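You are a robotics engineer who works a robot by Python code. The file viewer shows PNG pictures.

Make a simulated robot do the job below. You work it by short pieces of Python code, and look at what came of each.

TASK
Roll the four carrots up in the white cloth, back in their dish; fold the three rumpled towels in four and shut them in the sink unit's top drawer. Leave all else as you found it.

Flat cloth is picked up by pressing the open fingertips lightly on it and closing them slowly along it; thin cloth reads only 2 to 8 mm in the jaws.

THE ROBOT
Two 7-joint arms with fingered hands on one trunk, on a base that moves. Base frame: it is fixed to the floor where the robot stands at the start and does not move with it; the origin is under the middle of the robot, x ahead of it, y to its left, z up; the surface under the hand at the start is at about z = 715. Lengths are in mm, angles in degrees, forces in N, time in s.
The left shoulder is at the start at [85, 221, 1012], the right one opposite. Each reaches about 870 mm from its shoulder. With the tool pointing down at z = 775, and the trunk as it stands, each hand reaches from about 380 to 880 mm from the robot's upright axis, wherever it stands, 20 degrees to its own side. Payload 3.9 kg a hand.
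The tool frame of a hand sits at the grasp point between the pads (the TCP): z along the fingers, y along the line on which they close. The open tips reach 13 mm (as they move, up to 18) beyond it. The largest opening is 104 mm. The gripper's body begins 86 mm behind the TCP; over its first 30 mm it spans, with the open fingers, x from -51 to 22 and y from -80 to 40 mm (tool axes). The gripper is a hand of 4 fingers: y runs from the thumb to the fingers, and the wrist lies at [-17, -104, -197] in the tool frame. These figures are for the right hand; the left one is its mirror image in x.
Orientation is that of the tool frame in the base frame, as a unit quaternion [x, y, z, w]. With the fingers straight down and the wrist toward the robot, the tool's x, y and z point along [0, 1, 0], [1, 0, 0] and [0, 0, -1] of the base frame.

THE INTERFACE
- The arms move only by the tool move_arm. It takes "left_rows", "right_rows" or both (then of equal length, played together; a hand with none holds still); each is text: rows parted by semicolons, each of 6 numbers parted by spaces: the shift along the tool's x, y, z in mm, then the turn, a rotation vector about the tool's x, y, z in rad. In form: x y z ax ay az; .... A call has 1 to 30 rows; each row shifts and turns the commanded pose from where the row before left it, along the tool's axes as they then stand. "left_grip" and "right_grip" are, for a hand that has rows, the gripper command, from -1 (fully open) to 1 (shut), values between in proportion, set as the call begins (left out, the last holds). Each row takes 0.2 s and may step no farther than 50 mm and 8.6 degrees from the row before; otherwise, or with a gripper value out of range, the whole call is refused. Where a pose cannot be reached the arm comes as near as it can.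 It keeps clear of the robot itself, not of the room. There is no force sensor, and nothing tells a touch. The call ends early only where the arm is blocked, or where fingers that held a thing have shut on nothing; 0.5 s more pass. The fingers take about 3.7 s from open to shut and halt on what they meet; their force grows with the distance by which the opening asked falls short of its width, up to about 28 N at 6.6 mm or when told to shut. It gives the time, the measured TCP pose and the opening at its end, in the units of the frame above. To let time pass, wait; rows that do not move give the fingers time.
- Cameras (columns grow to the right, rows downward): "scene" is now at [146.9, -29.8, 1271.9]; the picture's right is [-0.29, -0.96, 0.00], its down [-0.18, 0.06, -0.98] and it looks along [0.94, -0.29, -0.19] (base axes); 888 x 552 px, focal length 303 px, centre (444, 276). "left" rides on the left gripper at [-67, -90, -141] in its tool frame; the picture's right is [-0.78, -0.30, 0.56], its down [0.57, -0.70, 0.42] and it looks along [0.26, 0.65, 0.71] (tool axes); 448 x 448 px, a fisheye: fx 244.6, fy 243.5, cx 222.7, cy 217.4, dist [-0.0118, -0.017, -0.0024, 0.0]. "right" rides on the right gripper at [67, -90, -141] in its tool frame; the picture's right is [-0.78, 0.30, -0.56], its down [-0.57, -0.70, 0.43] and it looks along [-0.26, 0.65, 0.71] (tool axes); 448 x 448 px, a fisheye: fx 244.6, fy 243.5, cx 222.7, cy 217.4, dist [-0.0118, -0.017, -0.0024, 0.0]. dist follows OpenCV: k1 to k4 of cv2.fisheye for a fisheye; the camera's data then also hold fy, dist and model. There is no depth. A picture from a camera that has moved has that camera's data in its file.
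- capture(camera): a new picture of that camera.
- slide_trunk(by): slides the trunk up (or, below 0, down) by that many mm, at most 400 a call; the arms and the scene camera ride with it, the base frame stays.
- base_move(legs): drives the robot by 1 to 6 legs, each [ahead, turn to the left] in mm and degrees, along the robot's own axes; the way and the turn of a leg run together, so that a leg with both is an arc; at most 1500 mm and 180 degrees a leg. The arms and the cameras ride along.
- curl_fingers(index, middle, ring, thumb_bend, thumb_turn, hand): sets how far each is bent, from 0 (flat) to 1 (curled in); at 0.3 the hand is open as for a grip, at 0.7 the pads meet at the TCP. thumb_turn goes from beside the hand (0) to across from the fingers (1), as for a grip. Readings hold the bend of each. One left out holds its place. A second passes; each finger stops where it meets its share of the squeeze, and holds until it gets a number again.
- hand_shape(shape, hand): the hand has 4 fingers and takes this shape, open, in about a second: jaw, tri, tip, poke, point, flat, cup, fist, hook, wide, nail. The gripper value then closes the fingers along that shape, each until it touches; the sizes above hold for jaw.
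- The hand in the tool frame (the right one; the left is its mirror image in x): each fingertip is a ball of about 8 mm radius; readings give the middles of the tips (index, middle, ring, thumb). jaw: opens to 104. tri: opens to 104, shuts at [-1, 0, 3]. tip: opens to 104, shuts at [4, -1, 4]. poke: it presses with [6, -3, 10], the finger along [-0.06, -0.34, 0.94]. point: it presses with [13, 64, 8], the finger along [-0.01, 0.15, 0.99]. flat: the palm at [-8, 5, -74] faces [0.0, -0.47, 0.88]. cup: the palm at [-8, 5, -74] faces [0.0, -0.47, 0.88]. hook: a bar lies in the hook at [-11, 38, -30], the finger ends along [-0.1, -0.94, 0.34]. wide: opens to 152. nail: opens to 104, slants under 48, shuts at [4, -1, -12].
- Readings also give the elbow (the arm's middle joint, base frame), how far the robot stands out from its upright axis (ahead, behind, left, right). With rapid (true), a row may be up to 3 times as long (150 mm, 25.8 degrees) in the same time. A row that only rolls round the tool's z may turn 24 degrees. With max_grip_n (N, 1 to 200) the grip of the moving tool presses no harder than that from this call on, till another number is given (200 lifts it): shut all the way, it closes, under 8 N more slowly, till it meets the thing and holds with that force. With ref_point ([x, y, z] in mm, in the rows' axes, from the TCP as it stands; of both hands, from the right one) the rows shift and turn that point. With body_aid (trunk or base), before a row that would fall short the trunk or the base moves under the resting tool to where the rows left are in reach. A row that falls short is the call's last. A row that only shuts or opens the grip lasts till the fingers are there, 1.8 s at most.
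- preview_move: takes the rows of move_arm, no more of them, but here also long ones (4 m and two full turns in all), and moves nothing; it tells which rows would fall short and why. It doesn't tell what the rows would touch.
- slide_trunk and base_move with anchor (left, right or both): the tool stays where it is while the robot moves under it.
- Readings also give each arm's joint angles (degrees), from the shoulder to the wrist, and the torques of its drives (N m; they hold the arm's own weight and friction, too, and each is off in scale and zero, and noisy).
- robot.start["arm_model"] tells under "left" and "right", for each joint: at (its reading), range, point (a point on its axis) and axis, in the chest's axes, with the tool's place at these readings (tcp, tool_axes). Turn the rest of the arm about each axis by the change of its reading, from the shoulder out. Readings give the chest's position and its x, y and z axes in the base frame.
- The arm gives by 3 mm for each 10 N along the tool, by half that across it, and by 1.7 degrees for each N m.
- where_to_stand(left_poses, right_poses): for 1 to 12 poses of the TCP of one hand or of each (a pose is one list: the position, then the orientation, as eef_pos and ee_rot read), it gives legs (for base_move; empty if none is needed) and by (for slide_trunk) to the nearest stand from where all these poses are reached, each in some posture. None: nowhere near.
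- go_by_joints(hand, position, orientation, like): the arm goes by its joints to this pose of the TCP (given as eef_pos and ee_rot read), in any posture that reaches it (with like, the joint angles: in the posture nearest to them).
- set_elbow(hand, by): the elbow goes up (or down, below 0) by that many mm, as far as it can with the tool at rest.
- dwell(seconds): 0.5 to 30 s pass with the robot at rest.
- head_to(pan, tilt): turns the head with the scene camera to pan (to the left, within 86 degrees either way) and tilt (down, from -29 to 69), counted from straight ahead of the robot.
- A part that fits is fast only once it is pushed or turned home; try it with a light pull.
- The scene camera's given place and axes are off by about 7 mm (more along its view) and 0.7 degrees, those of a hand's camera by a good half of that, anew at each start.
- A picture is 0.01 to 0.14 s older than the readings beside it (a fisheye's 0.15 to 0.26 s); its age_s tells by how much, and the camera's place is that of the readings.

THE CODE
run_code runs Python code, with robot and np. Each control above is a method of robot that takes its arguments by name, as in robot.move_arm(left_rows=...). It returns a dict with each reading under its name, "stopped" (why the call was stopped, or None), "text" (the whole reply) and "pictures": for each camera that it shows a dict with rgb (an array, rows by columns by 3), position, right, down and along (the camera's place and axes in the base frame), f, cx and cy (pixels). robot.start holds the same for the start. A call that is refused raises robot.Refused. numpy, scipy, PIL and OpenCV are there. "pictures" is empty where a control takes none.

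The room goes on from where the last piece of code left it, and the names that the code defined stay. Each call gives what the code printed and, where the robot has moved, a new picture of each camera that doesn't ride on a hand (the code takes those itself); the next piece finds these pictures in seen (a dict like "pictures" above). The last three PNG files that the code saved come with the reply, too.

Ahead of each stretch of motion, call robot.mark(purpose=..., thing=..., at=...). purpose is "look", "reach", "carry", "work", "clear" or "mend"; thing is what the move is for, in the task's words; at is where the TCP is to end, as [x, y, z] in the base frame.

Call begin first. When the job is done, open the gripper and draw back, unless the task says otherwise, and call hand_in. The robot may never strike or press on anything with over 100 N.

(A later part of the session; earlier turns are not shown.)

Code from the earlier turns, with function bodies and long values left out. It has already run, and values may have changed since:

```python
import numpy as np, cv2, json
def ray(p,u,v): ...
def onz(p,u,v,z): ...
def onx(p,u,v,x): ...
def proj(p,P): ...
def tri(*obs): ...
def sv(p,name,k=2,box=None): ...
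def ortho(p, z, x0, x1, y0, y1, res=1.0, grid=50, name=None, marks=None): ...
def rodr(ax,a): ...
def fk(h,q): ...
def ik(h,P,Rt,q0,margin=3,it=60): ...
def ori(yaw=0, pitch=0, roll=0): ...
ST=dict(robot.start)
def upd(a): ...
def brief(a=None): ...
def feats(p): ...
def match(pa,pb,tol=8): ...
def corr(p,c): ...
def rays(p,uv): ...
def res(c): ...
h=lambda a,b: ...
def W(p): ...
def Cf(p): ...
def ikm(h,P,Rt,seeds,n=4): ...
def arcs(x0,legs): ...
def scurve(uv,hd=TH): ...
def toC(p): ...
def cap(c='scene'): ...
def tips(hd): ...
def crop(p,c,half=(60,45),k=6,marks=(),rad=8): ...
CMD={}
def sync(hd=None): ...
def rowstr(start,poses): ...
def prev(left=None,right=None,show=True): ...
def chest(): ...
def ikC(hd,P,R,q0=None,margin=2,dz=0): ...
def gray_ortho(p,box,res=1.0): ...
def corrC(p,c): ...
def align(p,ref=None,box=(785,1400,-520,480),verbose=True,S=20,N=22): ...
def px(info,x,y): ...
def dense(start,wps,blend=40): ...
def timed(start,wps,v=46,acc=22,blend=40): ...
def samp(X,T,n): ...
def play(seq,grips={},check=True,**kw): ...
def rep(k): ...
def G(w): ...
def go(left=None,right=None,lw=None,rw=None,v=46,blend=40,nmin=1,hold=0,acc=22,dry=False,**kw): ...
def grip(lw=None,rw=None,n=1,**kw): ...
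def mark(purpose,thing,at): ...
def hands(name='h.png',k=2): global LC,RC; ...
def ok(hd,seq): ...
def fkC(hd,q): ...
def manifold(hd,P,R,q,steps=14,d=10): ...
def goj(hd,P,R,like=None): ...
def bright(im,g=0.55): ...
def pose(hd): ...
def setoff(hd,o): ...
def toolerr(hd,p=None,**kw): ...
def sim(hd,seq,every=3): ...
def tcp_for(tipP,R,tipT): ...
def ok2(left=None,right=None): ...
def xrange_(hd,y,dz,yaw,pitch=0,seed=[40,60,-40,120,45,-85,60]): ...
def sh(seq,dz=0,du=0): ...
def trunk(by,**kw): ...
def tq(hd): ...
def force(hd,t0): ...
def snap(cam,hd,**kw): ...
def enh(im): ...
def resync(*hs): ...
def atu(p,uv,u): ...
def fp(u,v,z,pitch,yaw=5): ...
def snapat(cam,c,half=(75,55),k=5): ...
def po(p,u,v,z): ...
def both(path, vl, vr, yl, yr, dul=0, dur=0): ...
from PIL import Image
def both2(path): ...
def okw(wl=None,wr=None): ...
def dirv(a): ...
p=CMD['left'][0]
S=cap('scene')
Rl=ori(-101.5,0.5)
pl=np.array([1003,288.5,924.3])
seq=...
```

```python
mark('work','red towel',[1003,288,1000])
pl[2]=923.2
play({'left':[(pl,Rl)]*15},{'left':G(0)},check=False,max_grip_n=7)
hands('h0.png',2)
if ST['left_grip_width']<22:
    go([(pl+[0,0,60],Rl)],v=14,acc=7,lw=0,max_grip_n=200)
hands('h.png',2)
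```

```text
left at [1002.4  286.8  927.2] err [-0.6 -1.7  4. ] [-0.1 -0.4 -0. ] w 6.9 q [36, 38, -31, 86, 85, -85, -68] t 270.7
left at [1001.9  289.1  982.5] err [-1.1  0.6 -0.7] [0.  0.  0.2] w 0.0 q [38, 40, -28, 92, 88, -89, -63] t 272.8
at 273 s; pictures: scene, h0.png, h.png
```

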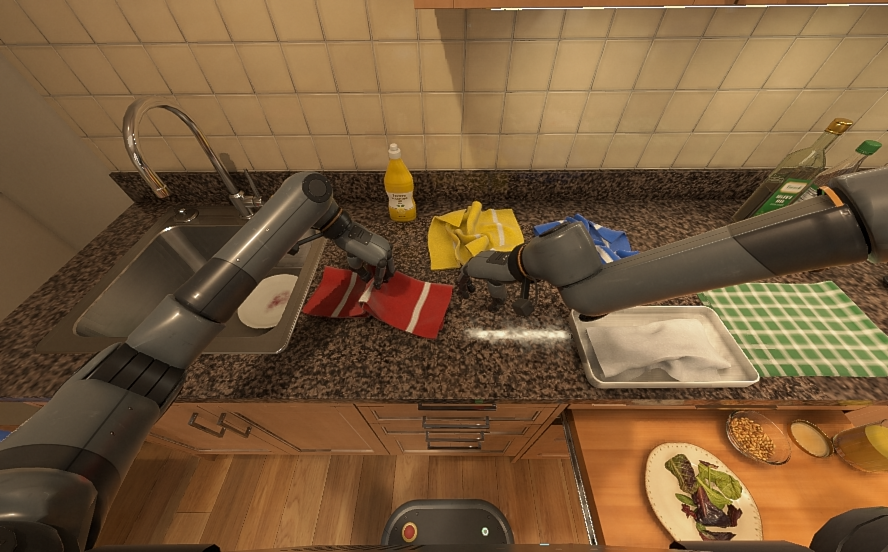

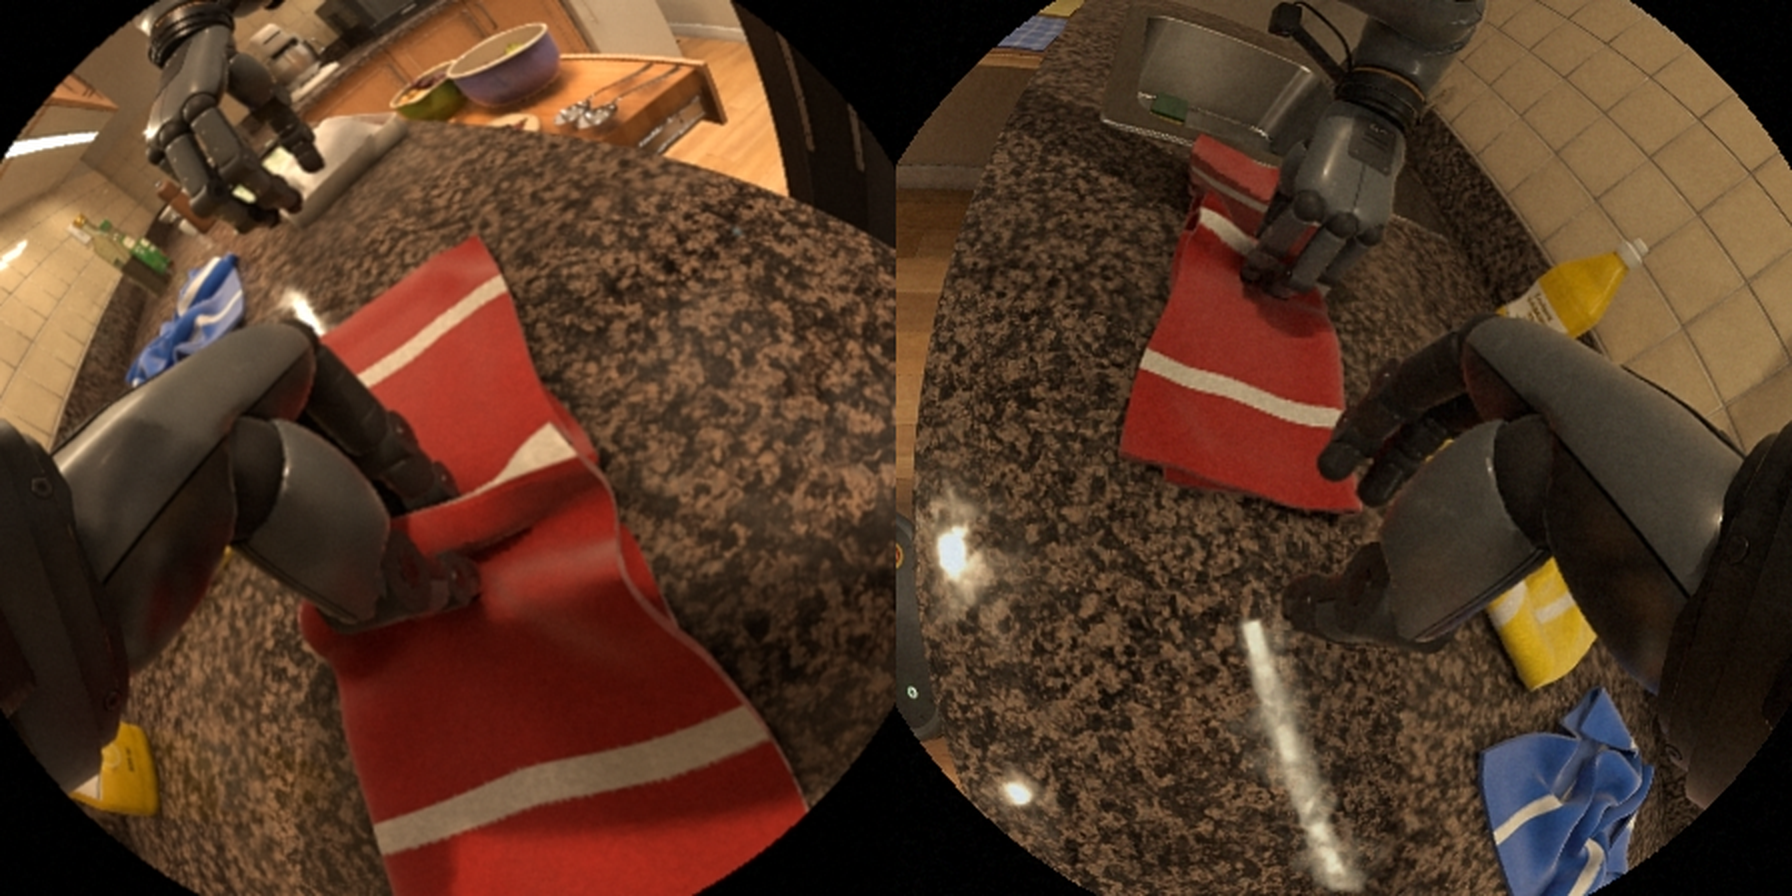

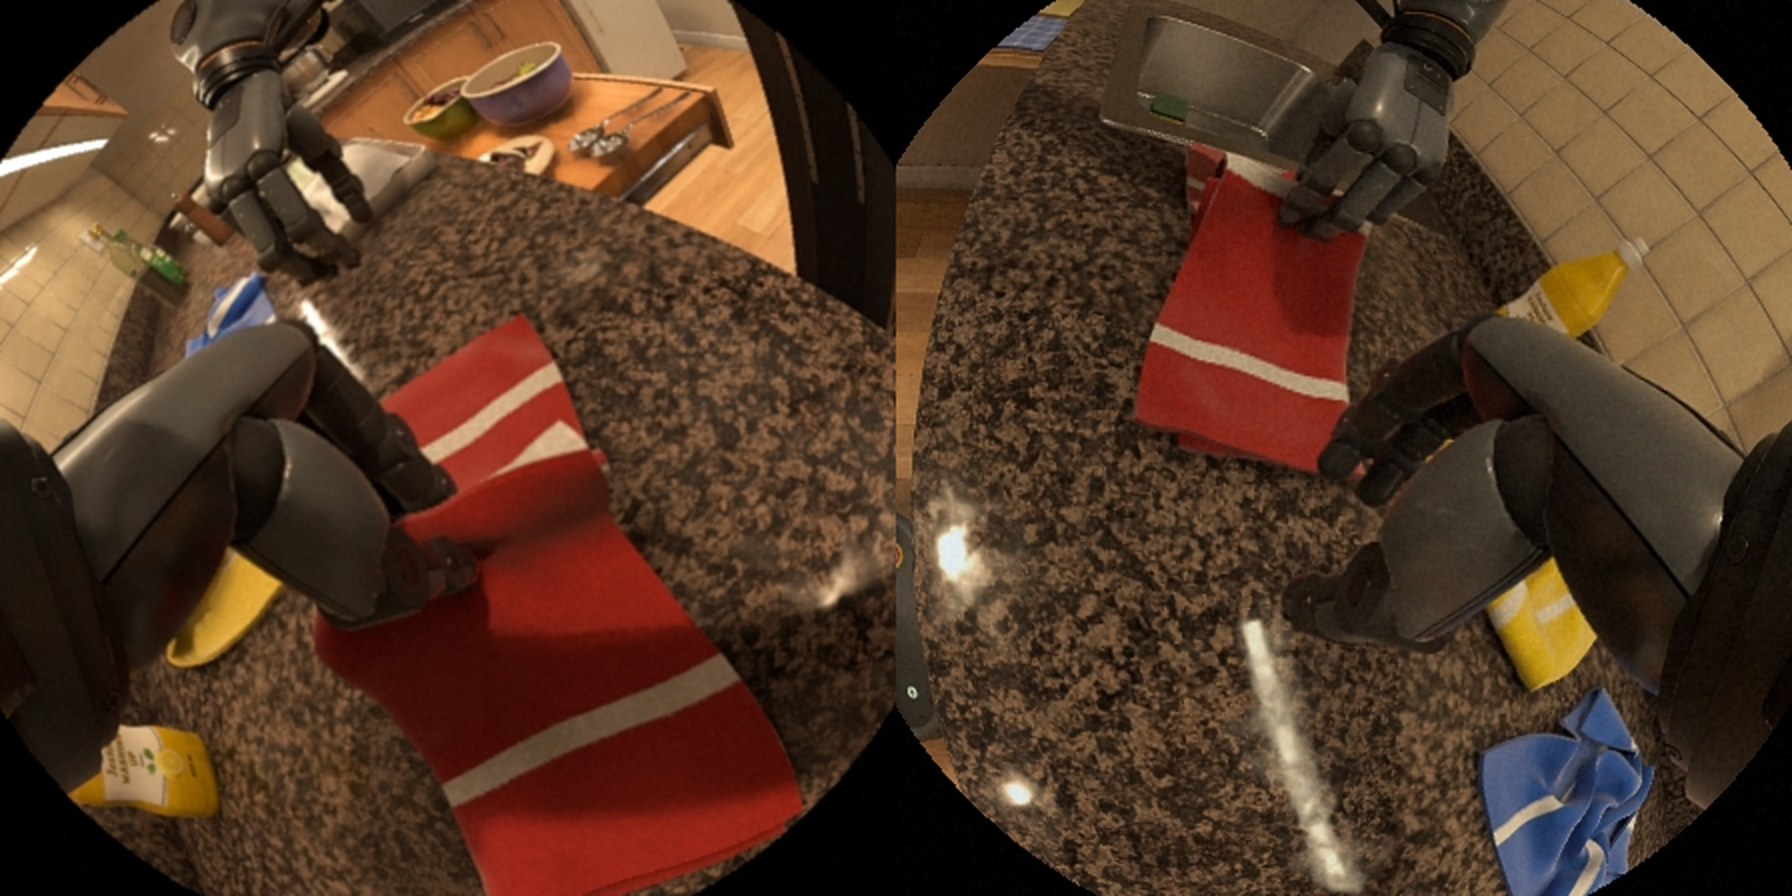

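```python
S=cap('scene'); Image.fromarray(bright(crop(S,[1000,288,940],half=(90,50),k=9)[0],0.7)).save('b.png')
```

```text
at 273 s; pictures: b.png
```

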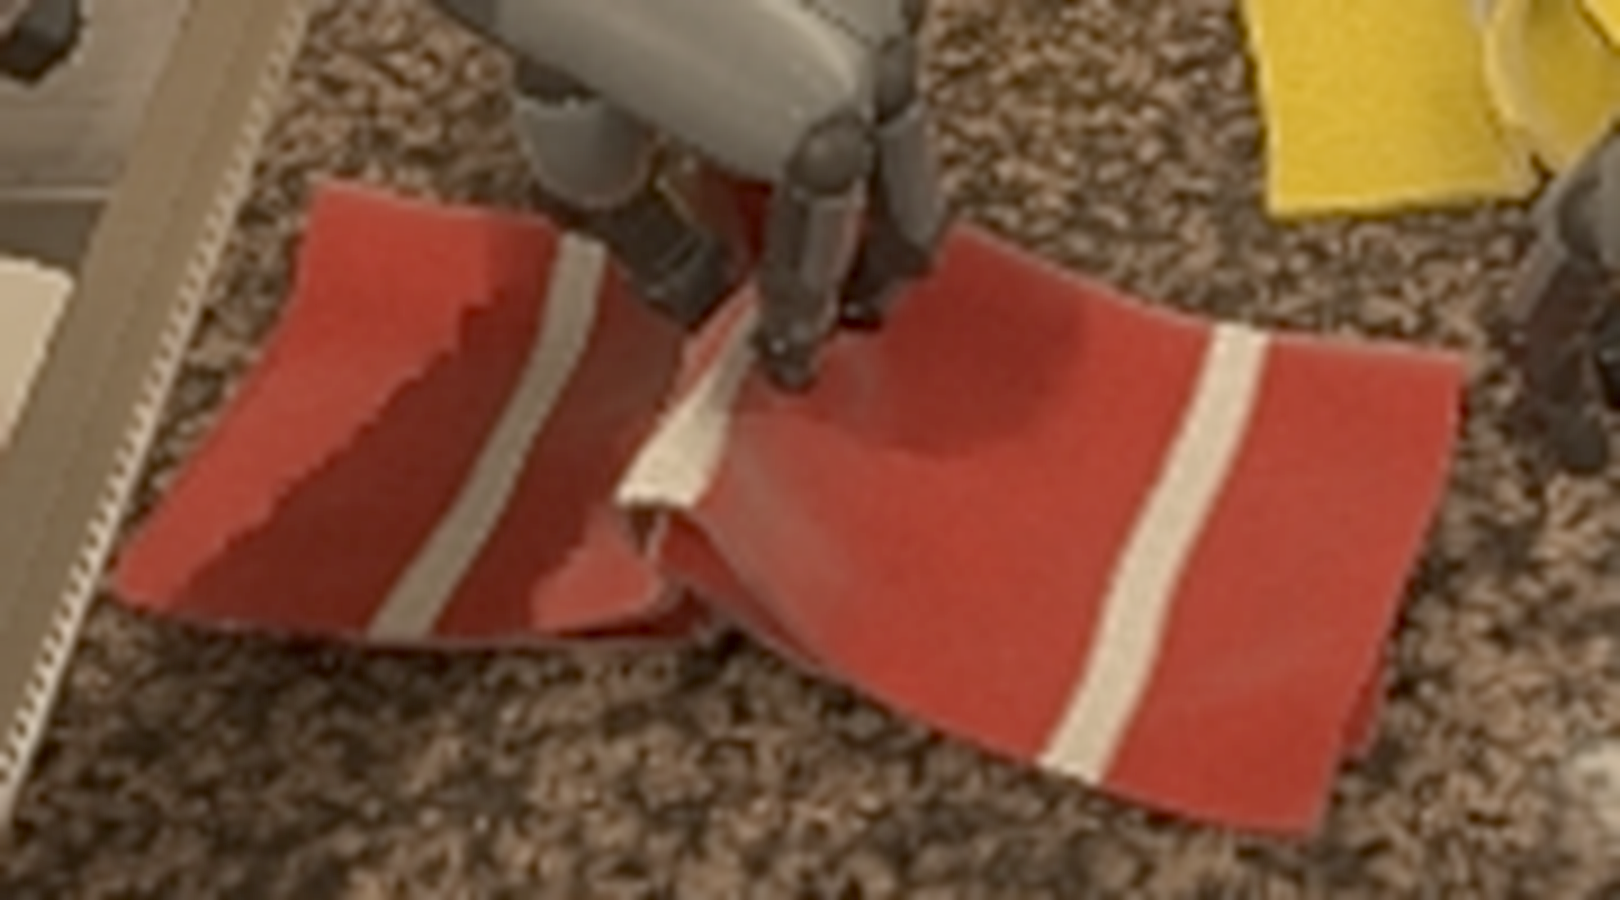

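```python
mark('carry','red towel',[868,205,1140])
go([([1000,286,1100],Rl),([940,255,1150],ori(-96,3)),([868,205,1142],ori(-90,12))],v=32,acc=14,blend=50)
S=cap('scene'); hands('h.png',2)
Image.fromarray(bright(crop(S,[868,205,1030],half=(100,80),k=6)[0],0.7)).save('b.png')
```

```text
left at [ 866.7  206.1 1141.7] err [-1.3  1.1 -0.3] [-0.1 -0.2 -0. ] w 0.0 q [28, 47, -13, 134, 95, -83, -24] t 275.4
at 277 s; pictures: scene, h.png, b.png
```

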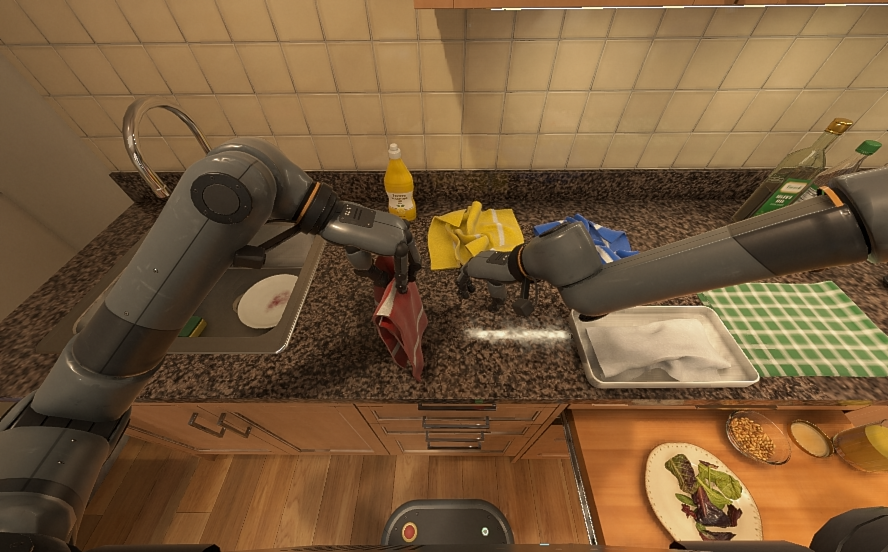

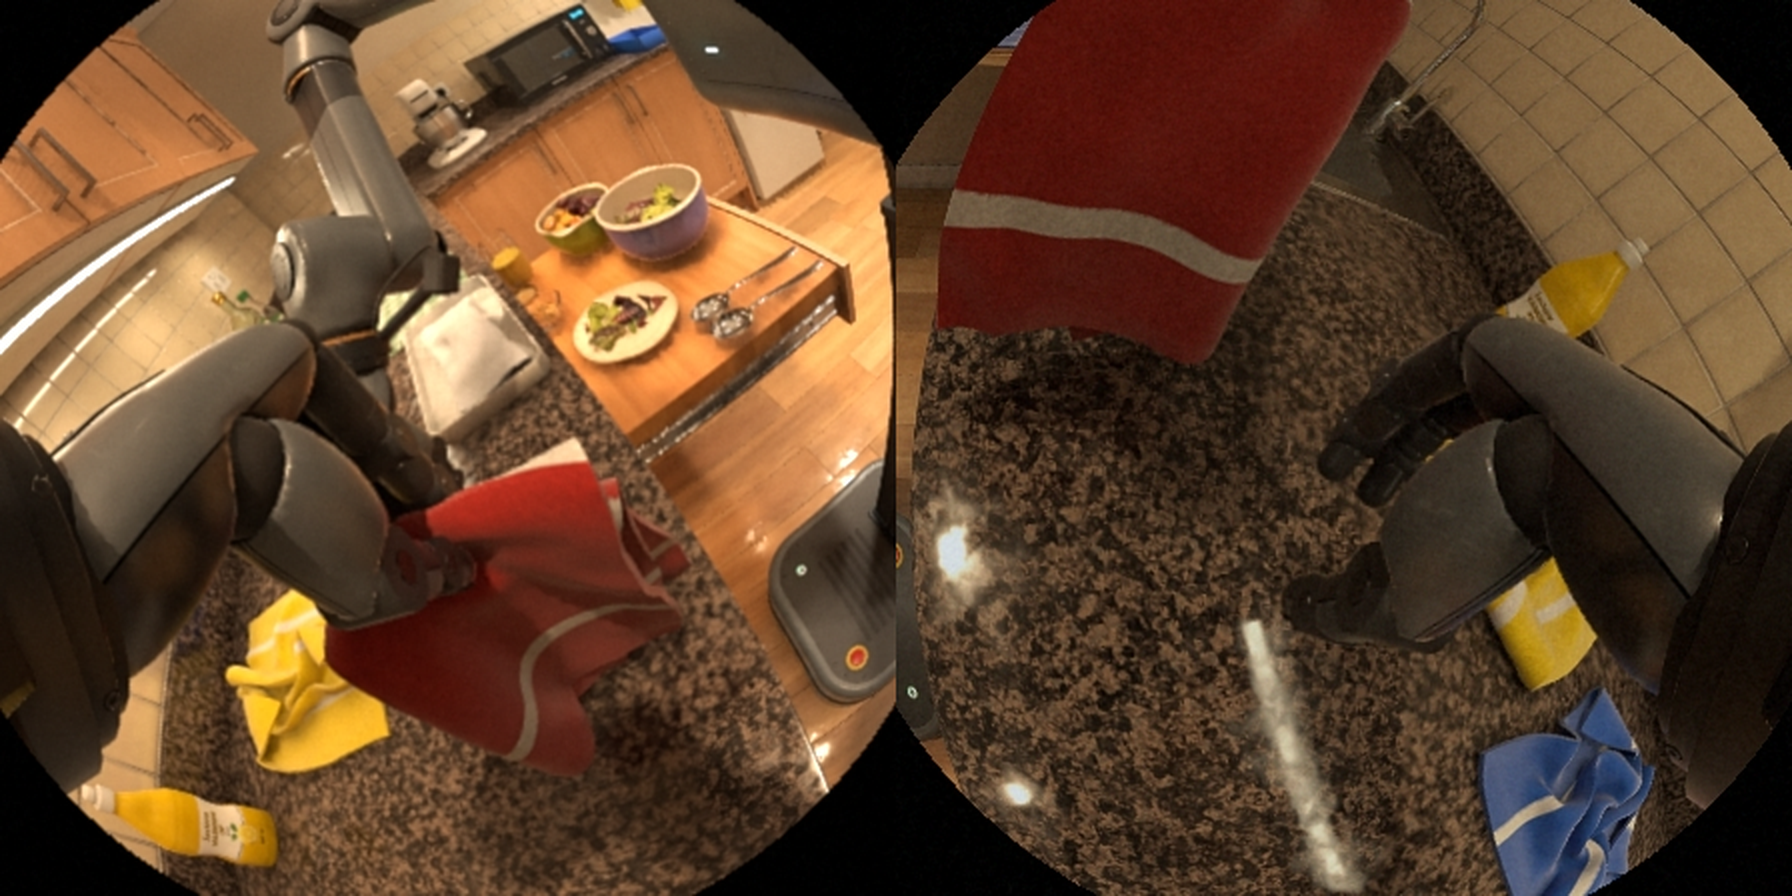

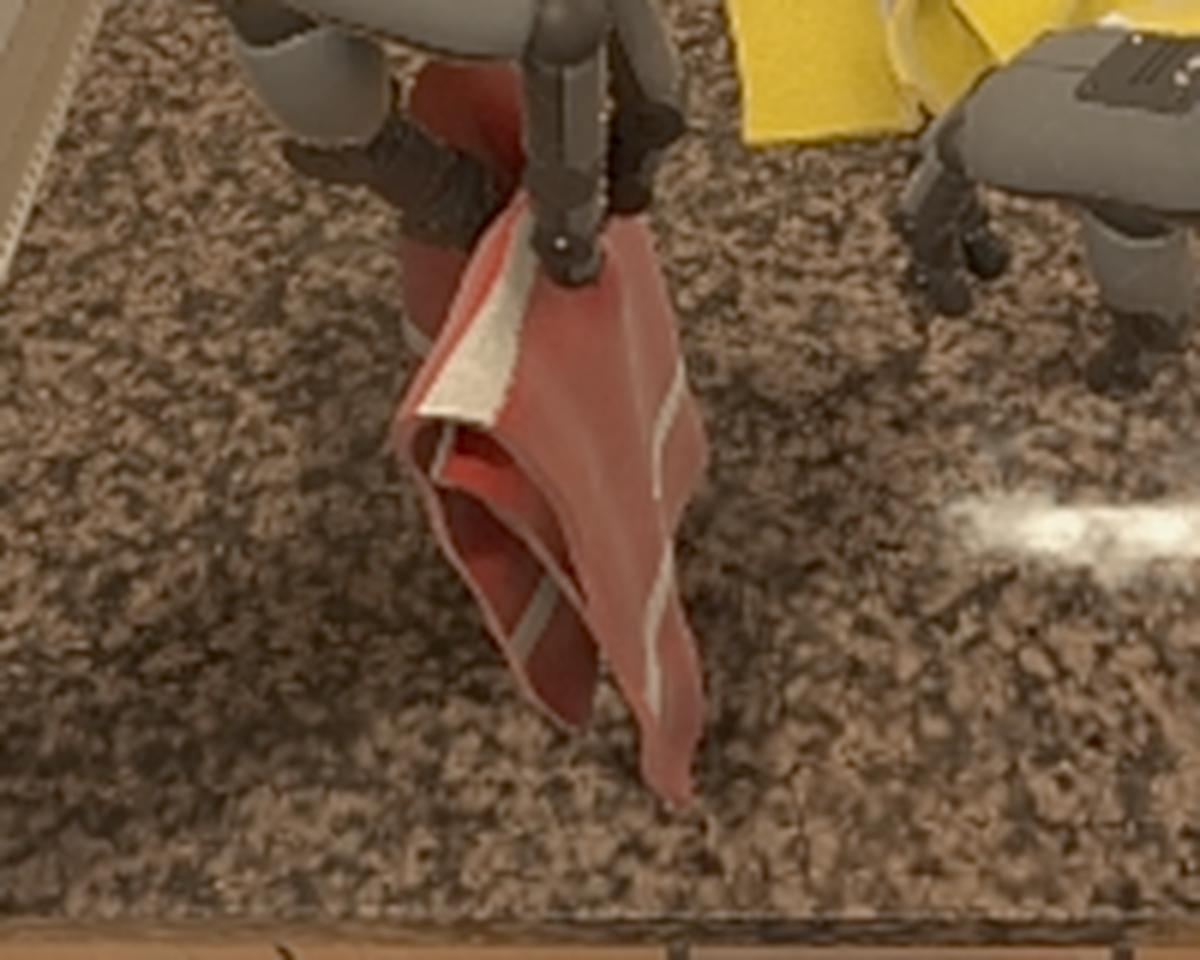

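```python
im,info=crop(S,[868,205,1030],half=(100,80),k=6)
print('L near',tri((S,*px(info,580,725)),(LC,*h(680,622))))
print('R near',tri((S,*px(info,680,802)),(LC,*h(688,567)),(RC,*h(940-896,328))))
print('L stripe near',tri((S,*px(info,520,660)),(LC,*h(670,608))))
print('L stripe far',tri((S,*px(info,408,335)),(LC,*h(515,757))))
print('R far',tri((S,*px(info,706,450)),(RC,*h(1205-896,358))))
print('R stripe far',tri((S,*px(info,683,375)),(RC,*h(1255-896,270))))
for z in (940,960,980): print('L far on',z,onz(LC,*h(587,768),z).round())
print('mid stripe near',tri((S,*px(info,455,420)),(LC,*h(582,450))))
```

```text
L near (array([829.4, 214.4, 960.7]), [4.6, 4.6])
R near (array([803.6, 181.3, 958.5]), [4.0, 8.0, 7.0])
L stripe near (array([ 825.6,  224.5, 1014.6]), [5.6, 5.6])
L stripe far (array([ 921.9,  268.2, 1038.8]), [5.7, 5.7])
R far (array([938.1, 185.1, 937.9]), [0.3, 0.3])
R stripe far (array([ 931.1,  188. , 1002.7]), [4.8, 4.8])
L far on 940 [931. 270. 940.]
L far on 960 [924. 273. 960.]
L far on 980 [916. 276. 980.]
mid stripe near (array([ 814.8,  220.3, 1152. ]), [4.1, 4.1])
at 277 s; pictures: none, as the robot has not moved
```

```python
mark('carry','red towel',[864,450,948])
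go([([866,222,1115],ori(-90,22)),([864,330,1042],ori(-90,28)),([864,425,978],ori(-90,28)),([864,450,950],ori(-90,28),0.6)],v=28,acc=14,blend=40)
S=cap('scene'); hands('h.png',2)
Image.fromarray(bright(crop(S,[868,360,920],half=(100,70),k=7)[0],0.7)).save('b.png')
```

```text
left at [863.2 450.8 949.3] err [-0.8  0.8 -0.7] [-0.2 -0.1  0.1] w 0.0 q [-2, 45, 10, 97, 111, -97, -82] t 280.7
at 281 s; pictures: scene, h.png, b.png
```

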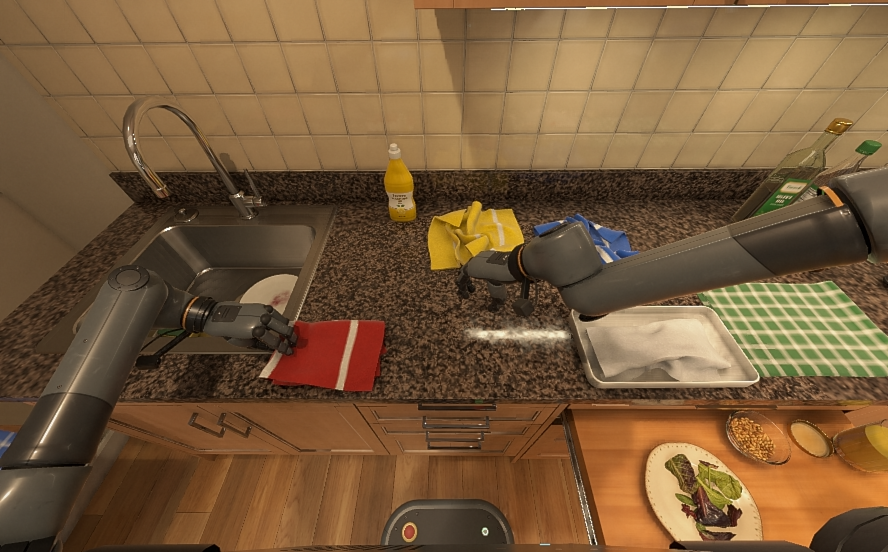

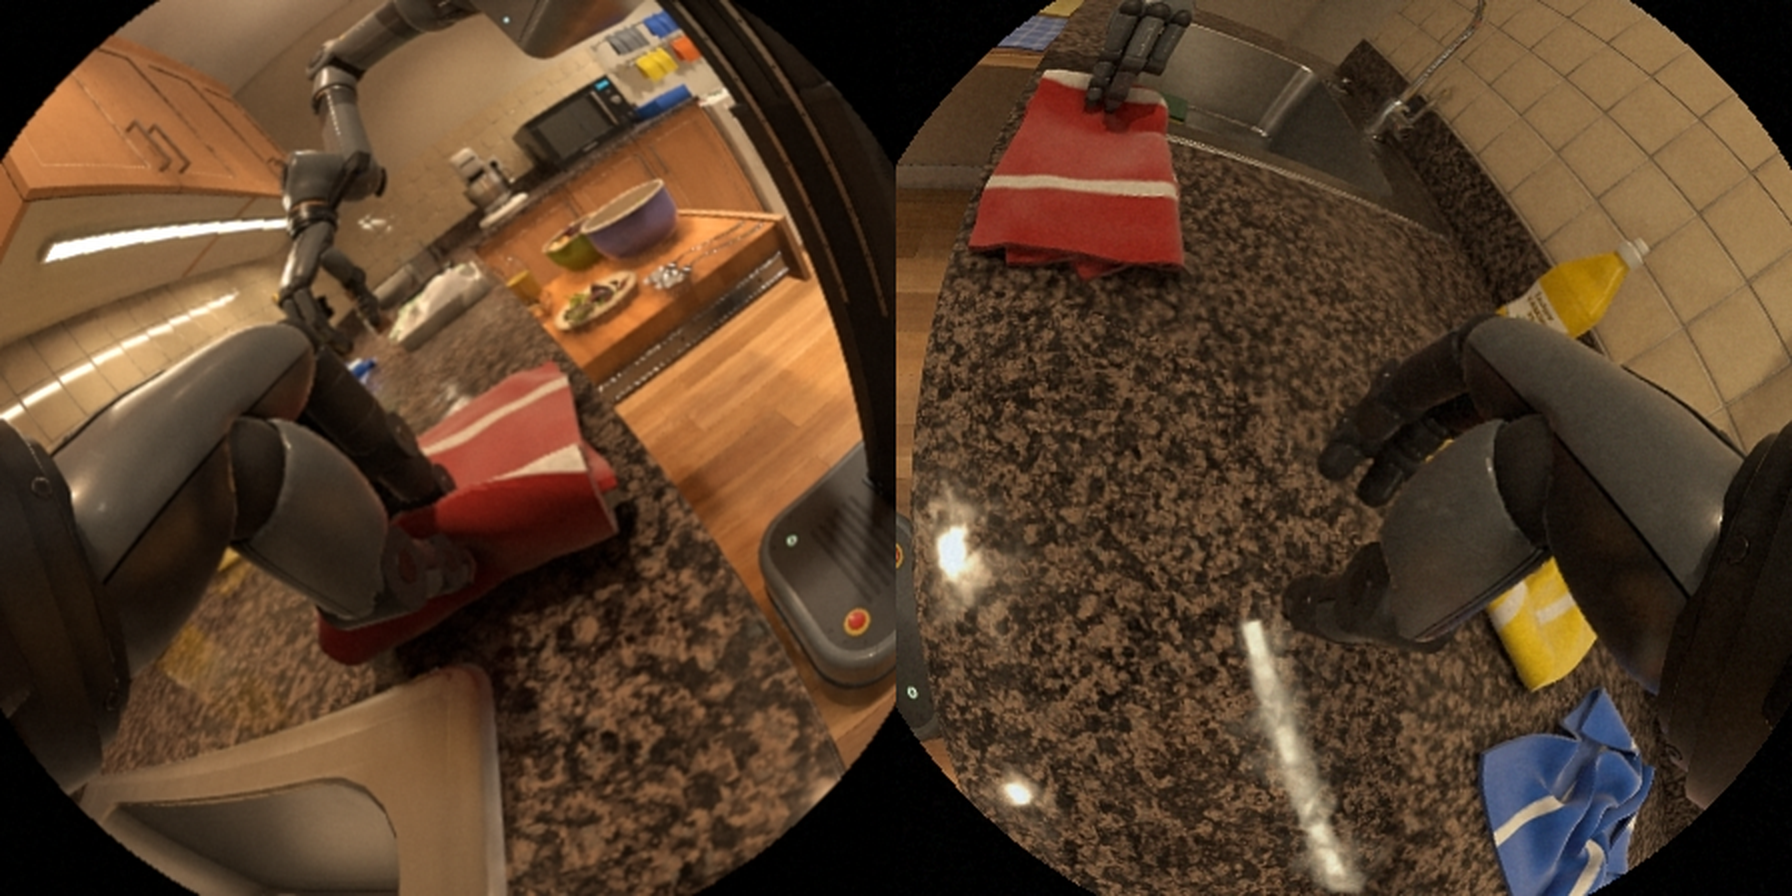

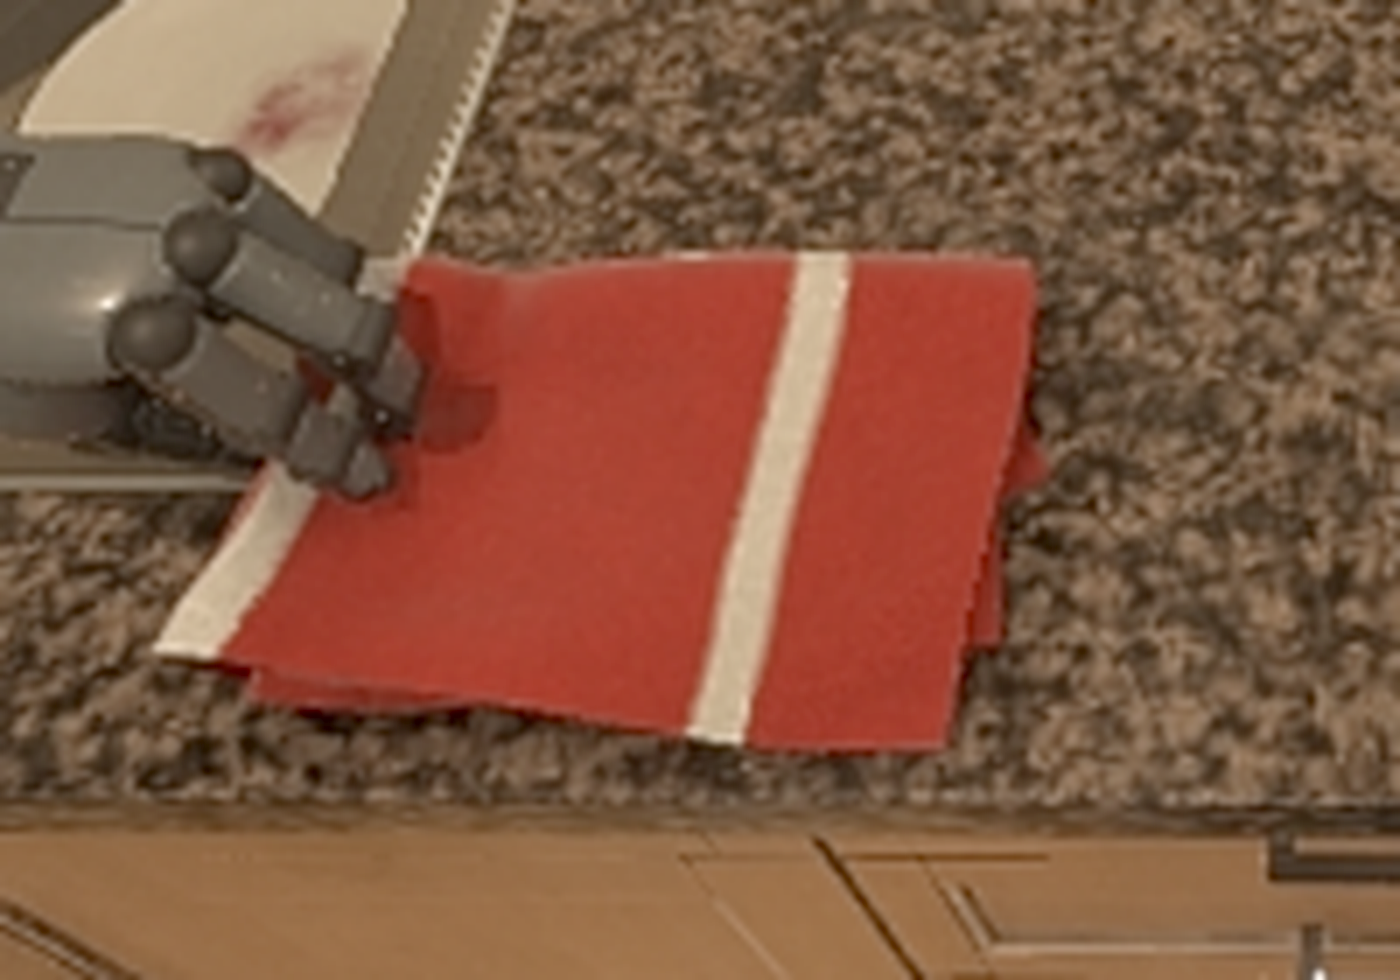

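```python
a=Image.fromarray(bright(RC['rgb'],0.6)).crop((25,25,165,150)).resize((1120,1000),Image.LANCZOS)
b=Image.fromarray(bright(LC['rgb'],0.6)).crop((230,170,330,295)).resize((800,1000),Image.LANCZOS)
Image.fromarray(np.hstack([np.array(a),np.array(b)])).save('b.png')
dr,RA=toolerr('right',RC)
a=bright(ortho(RA,912,770,990,220,440,res=0.25,grid=25),0.6); b=bright(ortho(S,912,770,990,220,440,res=0.25,grid=25),0.6)
Image.fromarray(np.hstack([a,b])).save('a.png')
```

```text
n 171 med 0.13 c [ 0.25 -0.88  0.37  3.68  2.28 -1.96]
right camera says TCP shift [ 5.6  3.6 -0.1] OFF [4.  1.6 0.3]
at 281 s; pictures: b.png, a.png
```

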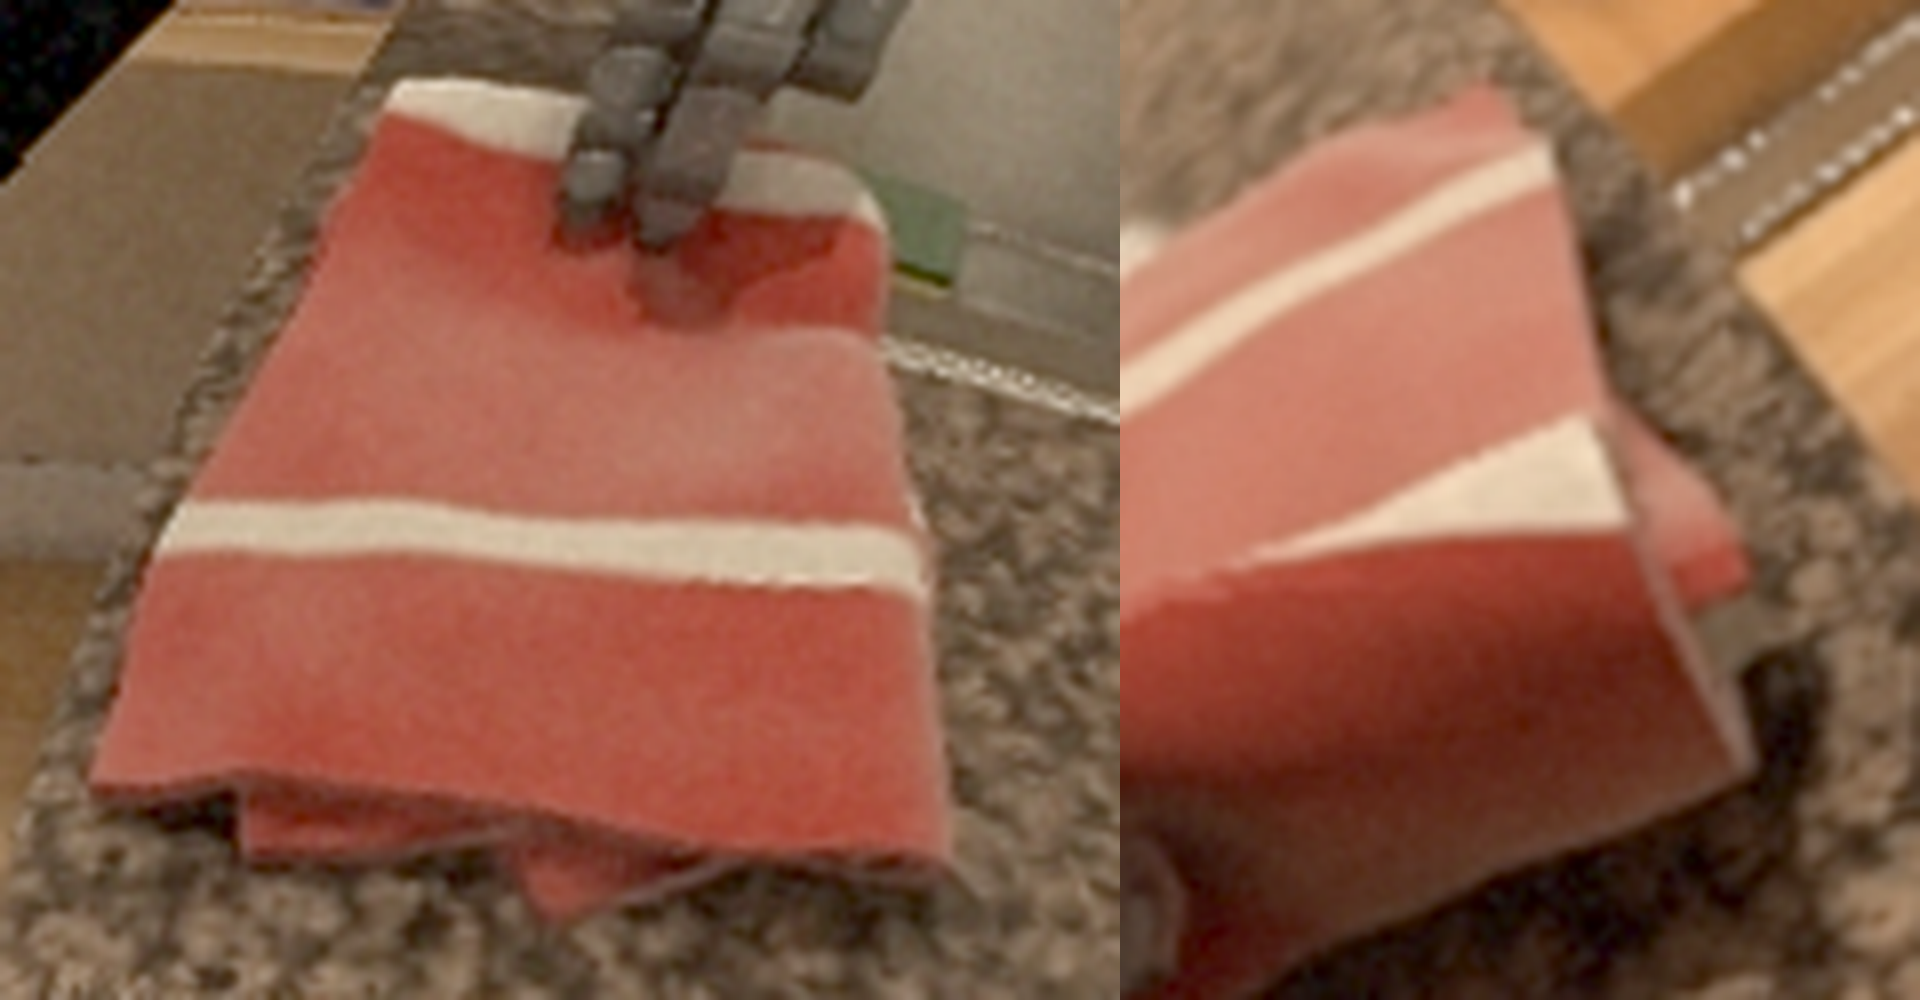

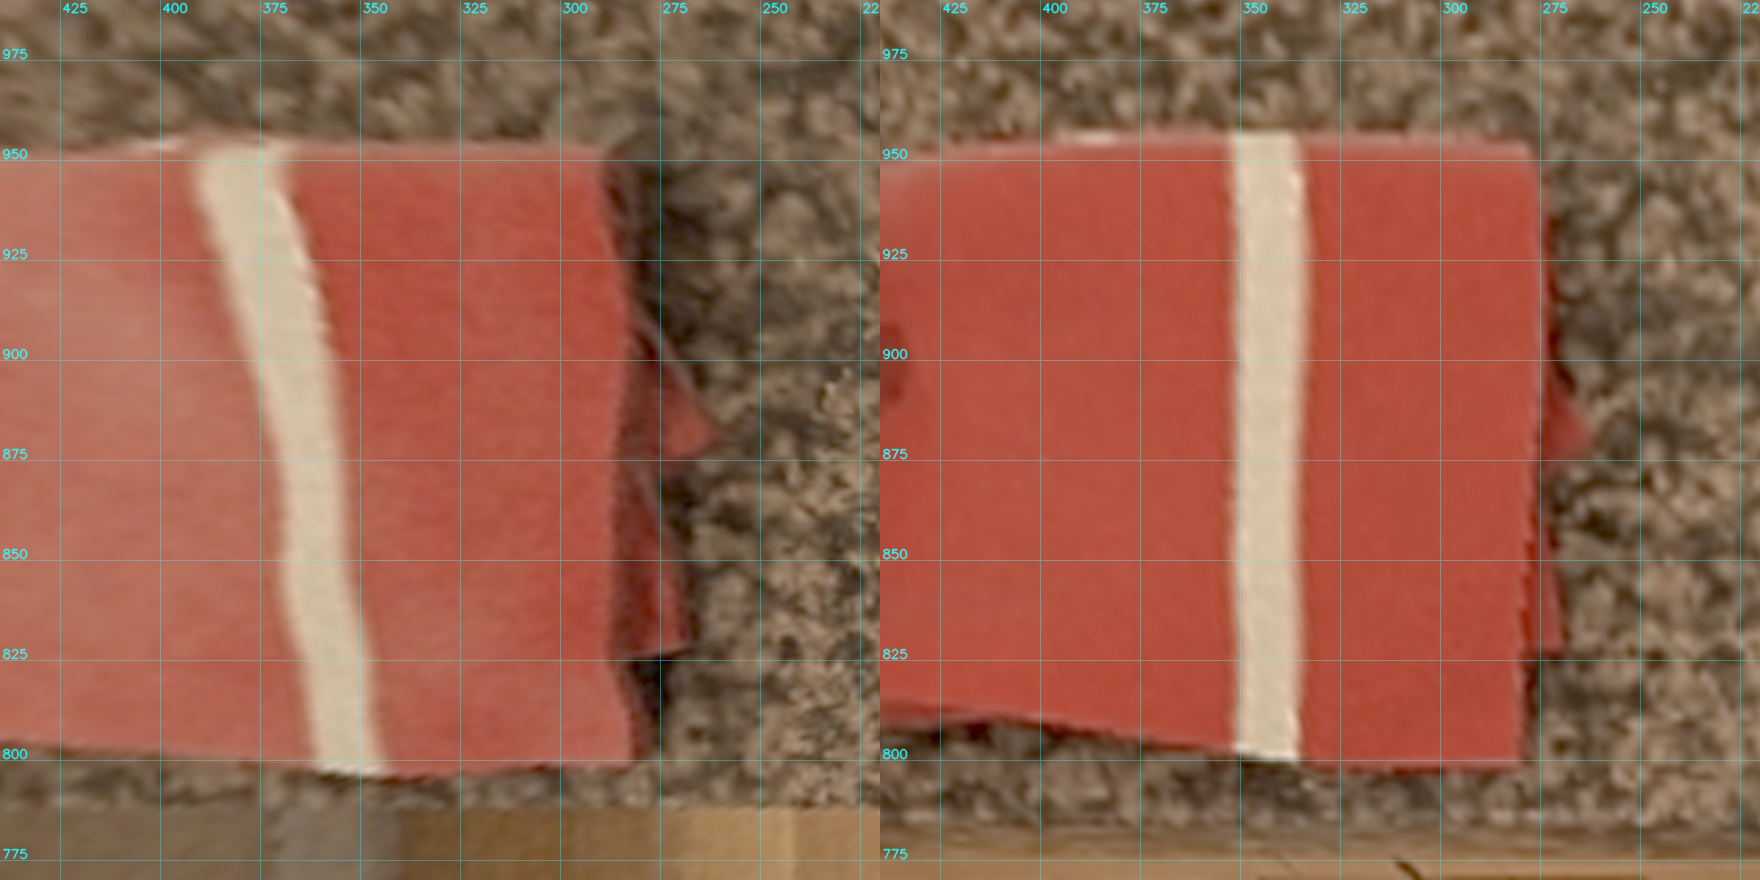

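```python
w1=[([864,485,1040],ori(-90,8)),([864,530,1150],ori(-90,-25)),([864,530,1142],ori(-90,-42))]
w2=[([864,512,1118],ori(-90,-45)),([864,430,1055],ori(-90,-45)),([864,338,985],ori(-90,-34)),([864,310,956],ori(-90,-30),0.6)]
seq=go(w1+w2,v=30,acc=14,dry=True); sim('left',seq['left'])
```

```text
26 rows: ['every row is in reach', 'left fingertips at the last pose, as now bent (base frame): [[890.0, 222.0, 954.0], [908.0, 220.0, 952.0], [925.0, 192.0, 1017.0], [900.0, 237.0, 965.0]]']
left [864. 453. 957.] [ -2  46  10  99 111 -97 -80] 0.2 elb [ 542.  572. 1095.]
left [ 864.  477. 1020.] [ -1  55  13 110 108 -97 -69] 0.0 elb [ 543.  601. 1132.]
left [ 864.  500. 1076.] [   2   64   15  117  104 -101  -60] 0.0 elb [ 555.  624. 1173.]
left [ 864.  520. 1126.] [   8   72   13  121  102 -105  -54] 0.0 elb [ 572.  638. 1218.]
left [ 864.  530. 1146.] [  14   79    5  125   95 -108  -49] 0.0 elb [ 586.  643. 1253.]
left [ 864.  502. 1111.] [  23   78  -14  132   83 -108  -40] 0.1 elb [ 611.  637. 1252.]
left [ 864.  433. 1057.] [  29   68  -30  134   73 -108  -30] 0.0 elb [ 647.  614. 1210.]
left [ 864.  363. 1004.] [  29   59  -38  132   66 -102  -26] 0.0 elb [ 662.  588. 1170.]
left [864. 317. 963.] [ 28  53 -43 129  62 -95 -25] 0.3 elb [ 664.  569. 1143.]
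left [864. 310. 956.] [ 28  52 -44 128  61 -94 -25] 0.1 elb [ 664.  566. 1139.]
at 281 s; pictures: scene
```

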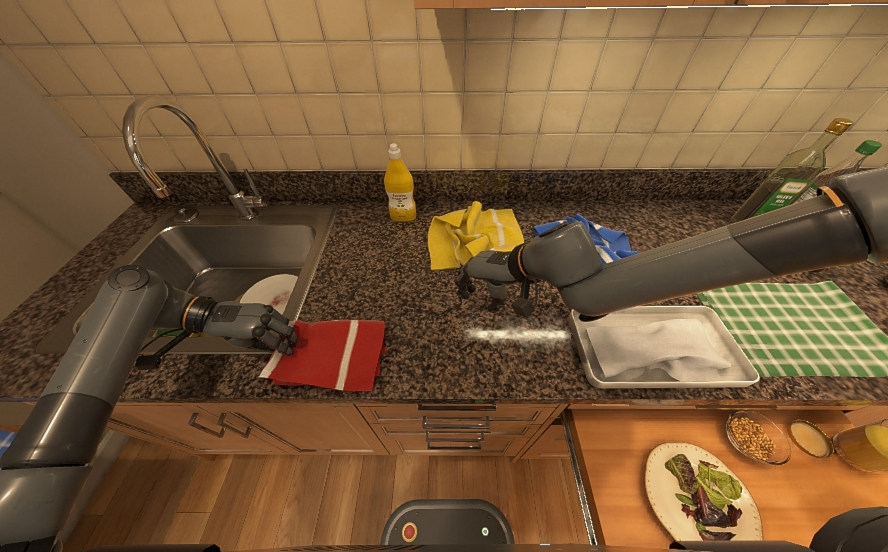

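```python
mark('mend','red towel',[864,310,956])
go(w1,v=34,acc=14)
S=cap('scene'); hands('h.png',2)
Image.fromarray(bright(crop(S,[864,540,1030],half=(110,80),k=6)[0],0.7)).save('b.png')
```

```text
left at [ 863.7  530.1 1142. ] err [-0.3  0.1  0. ] [-0.2 -0.   0.1] w 0.0 q [21, 91, -10, 129, 95, -100, -46] t 284.0
at 285 s; pictures: scene, h.png, b.png
```

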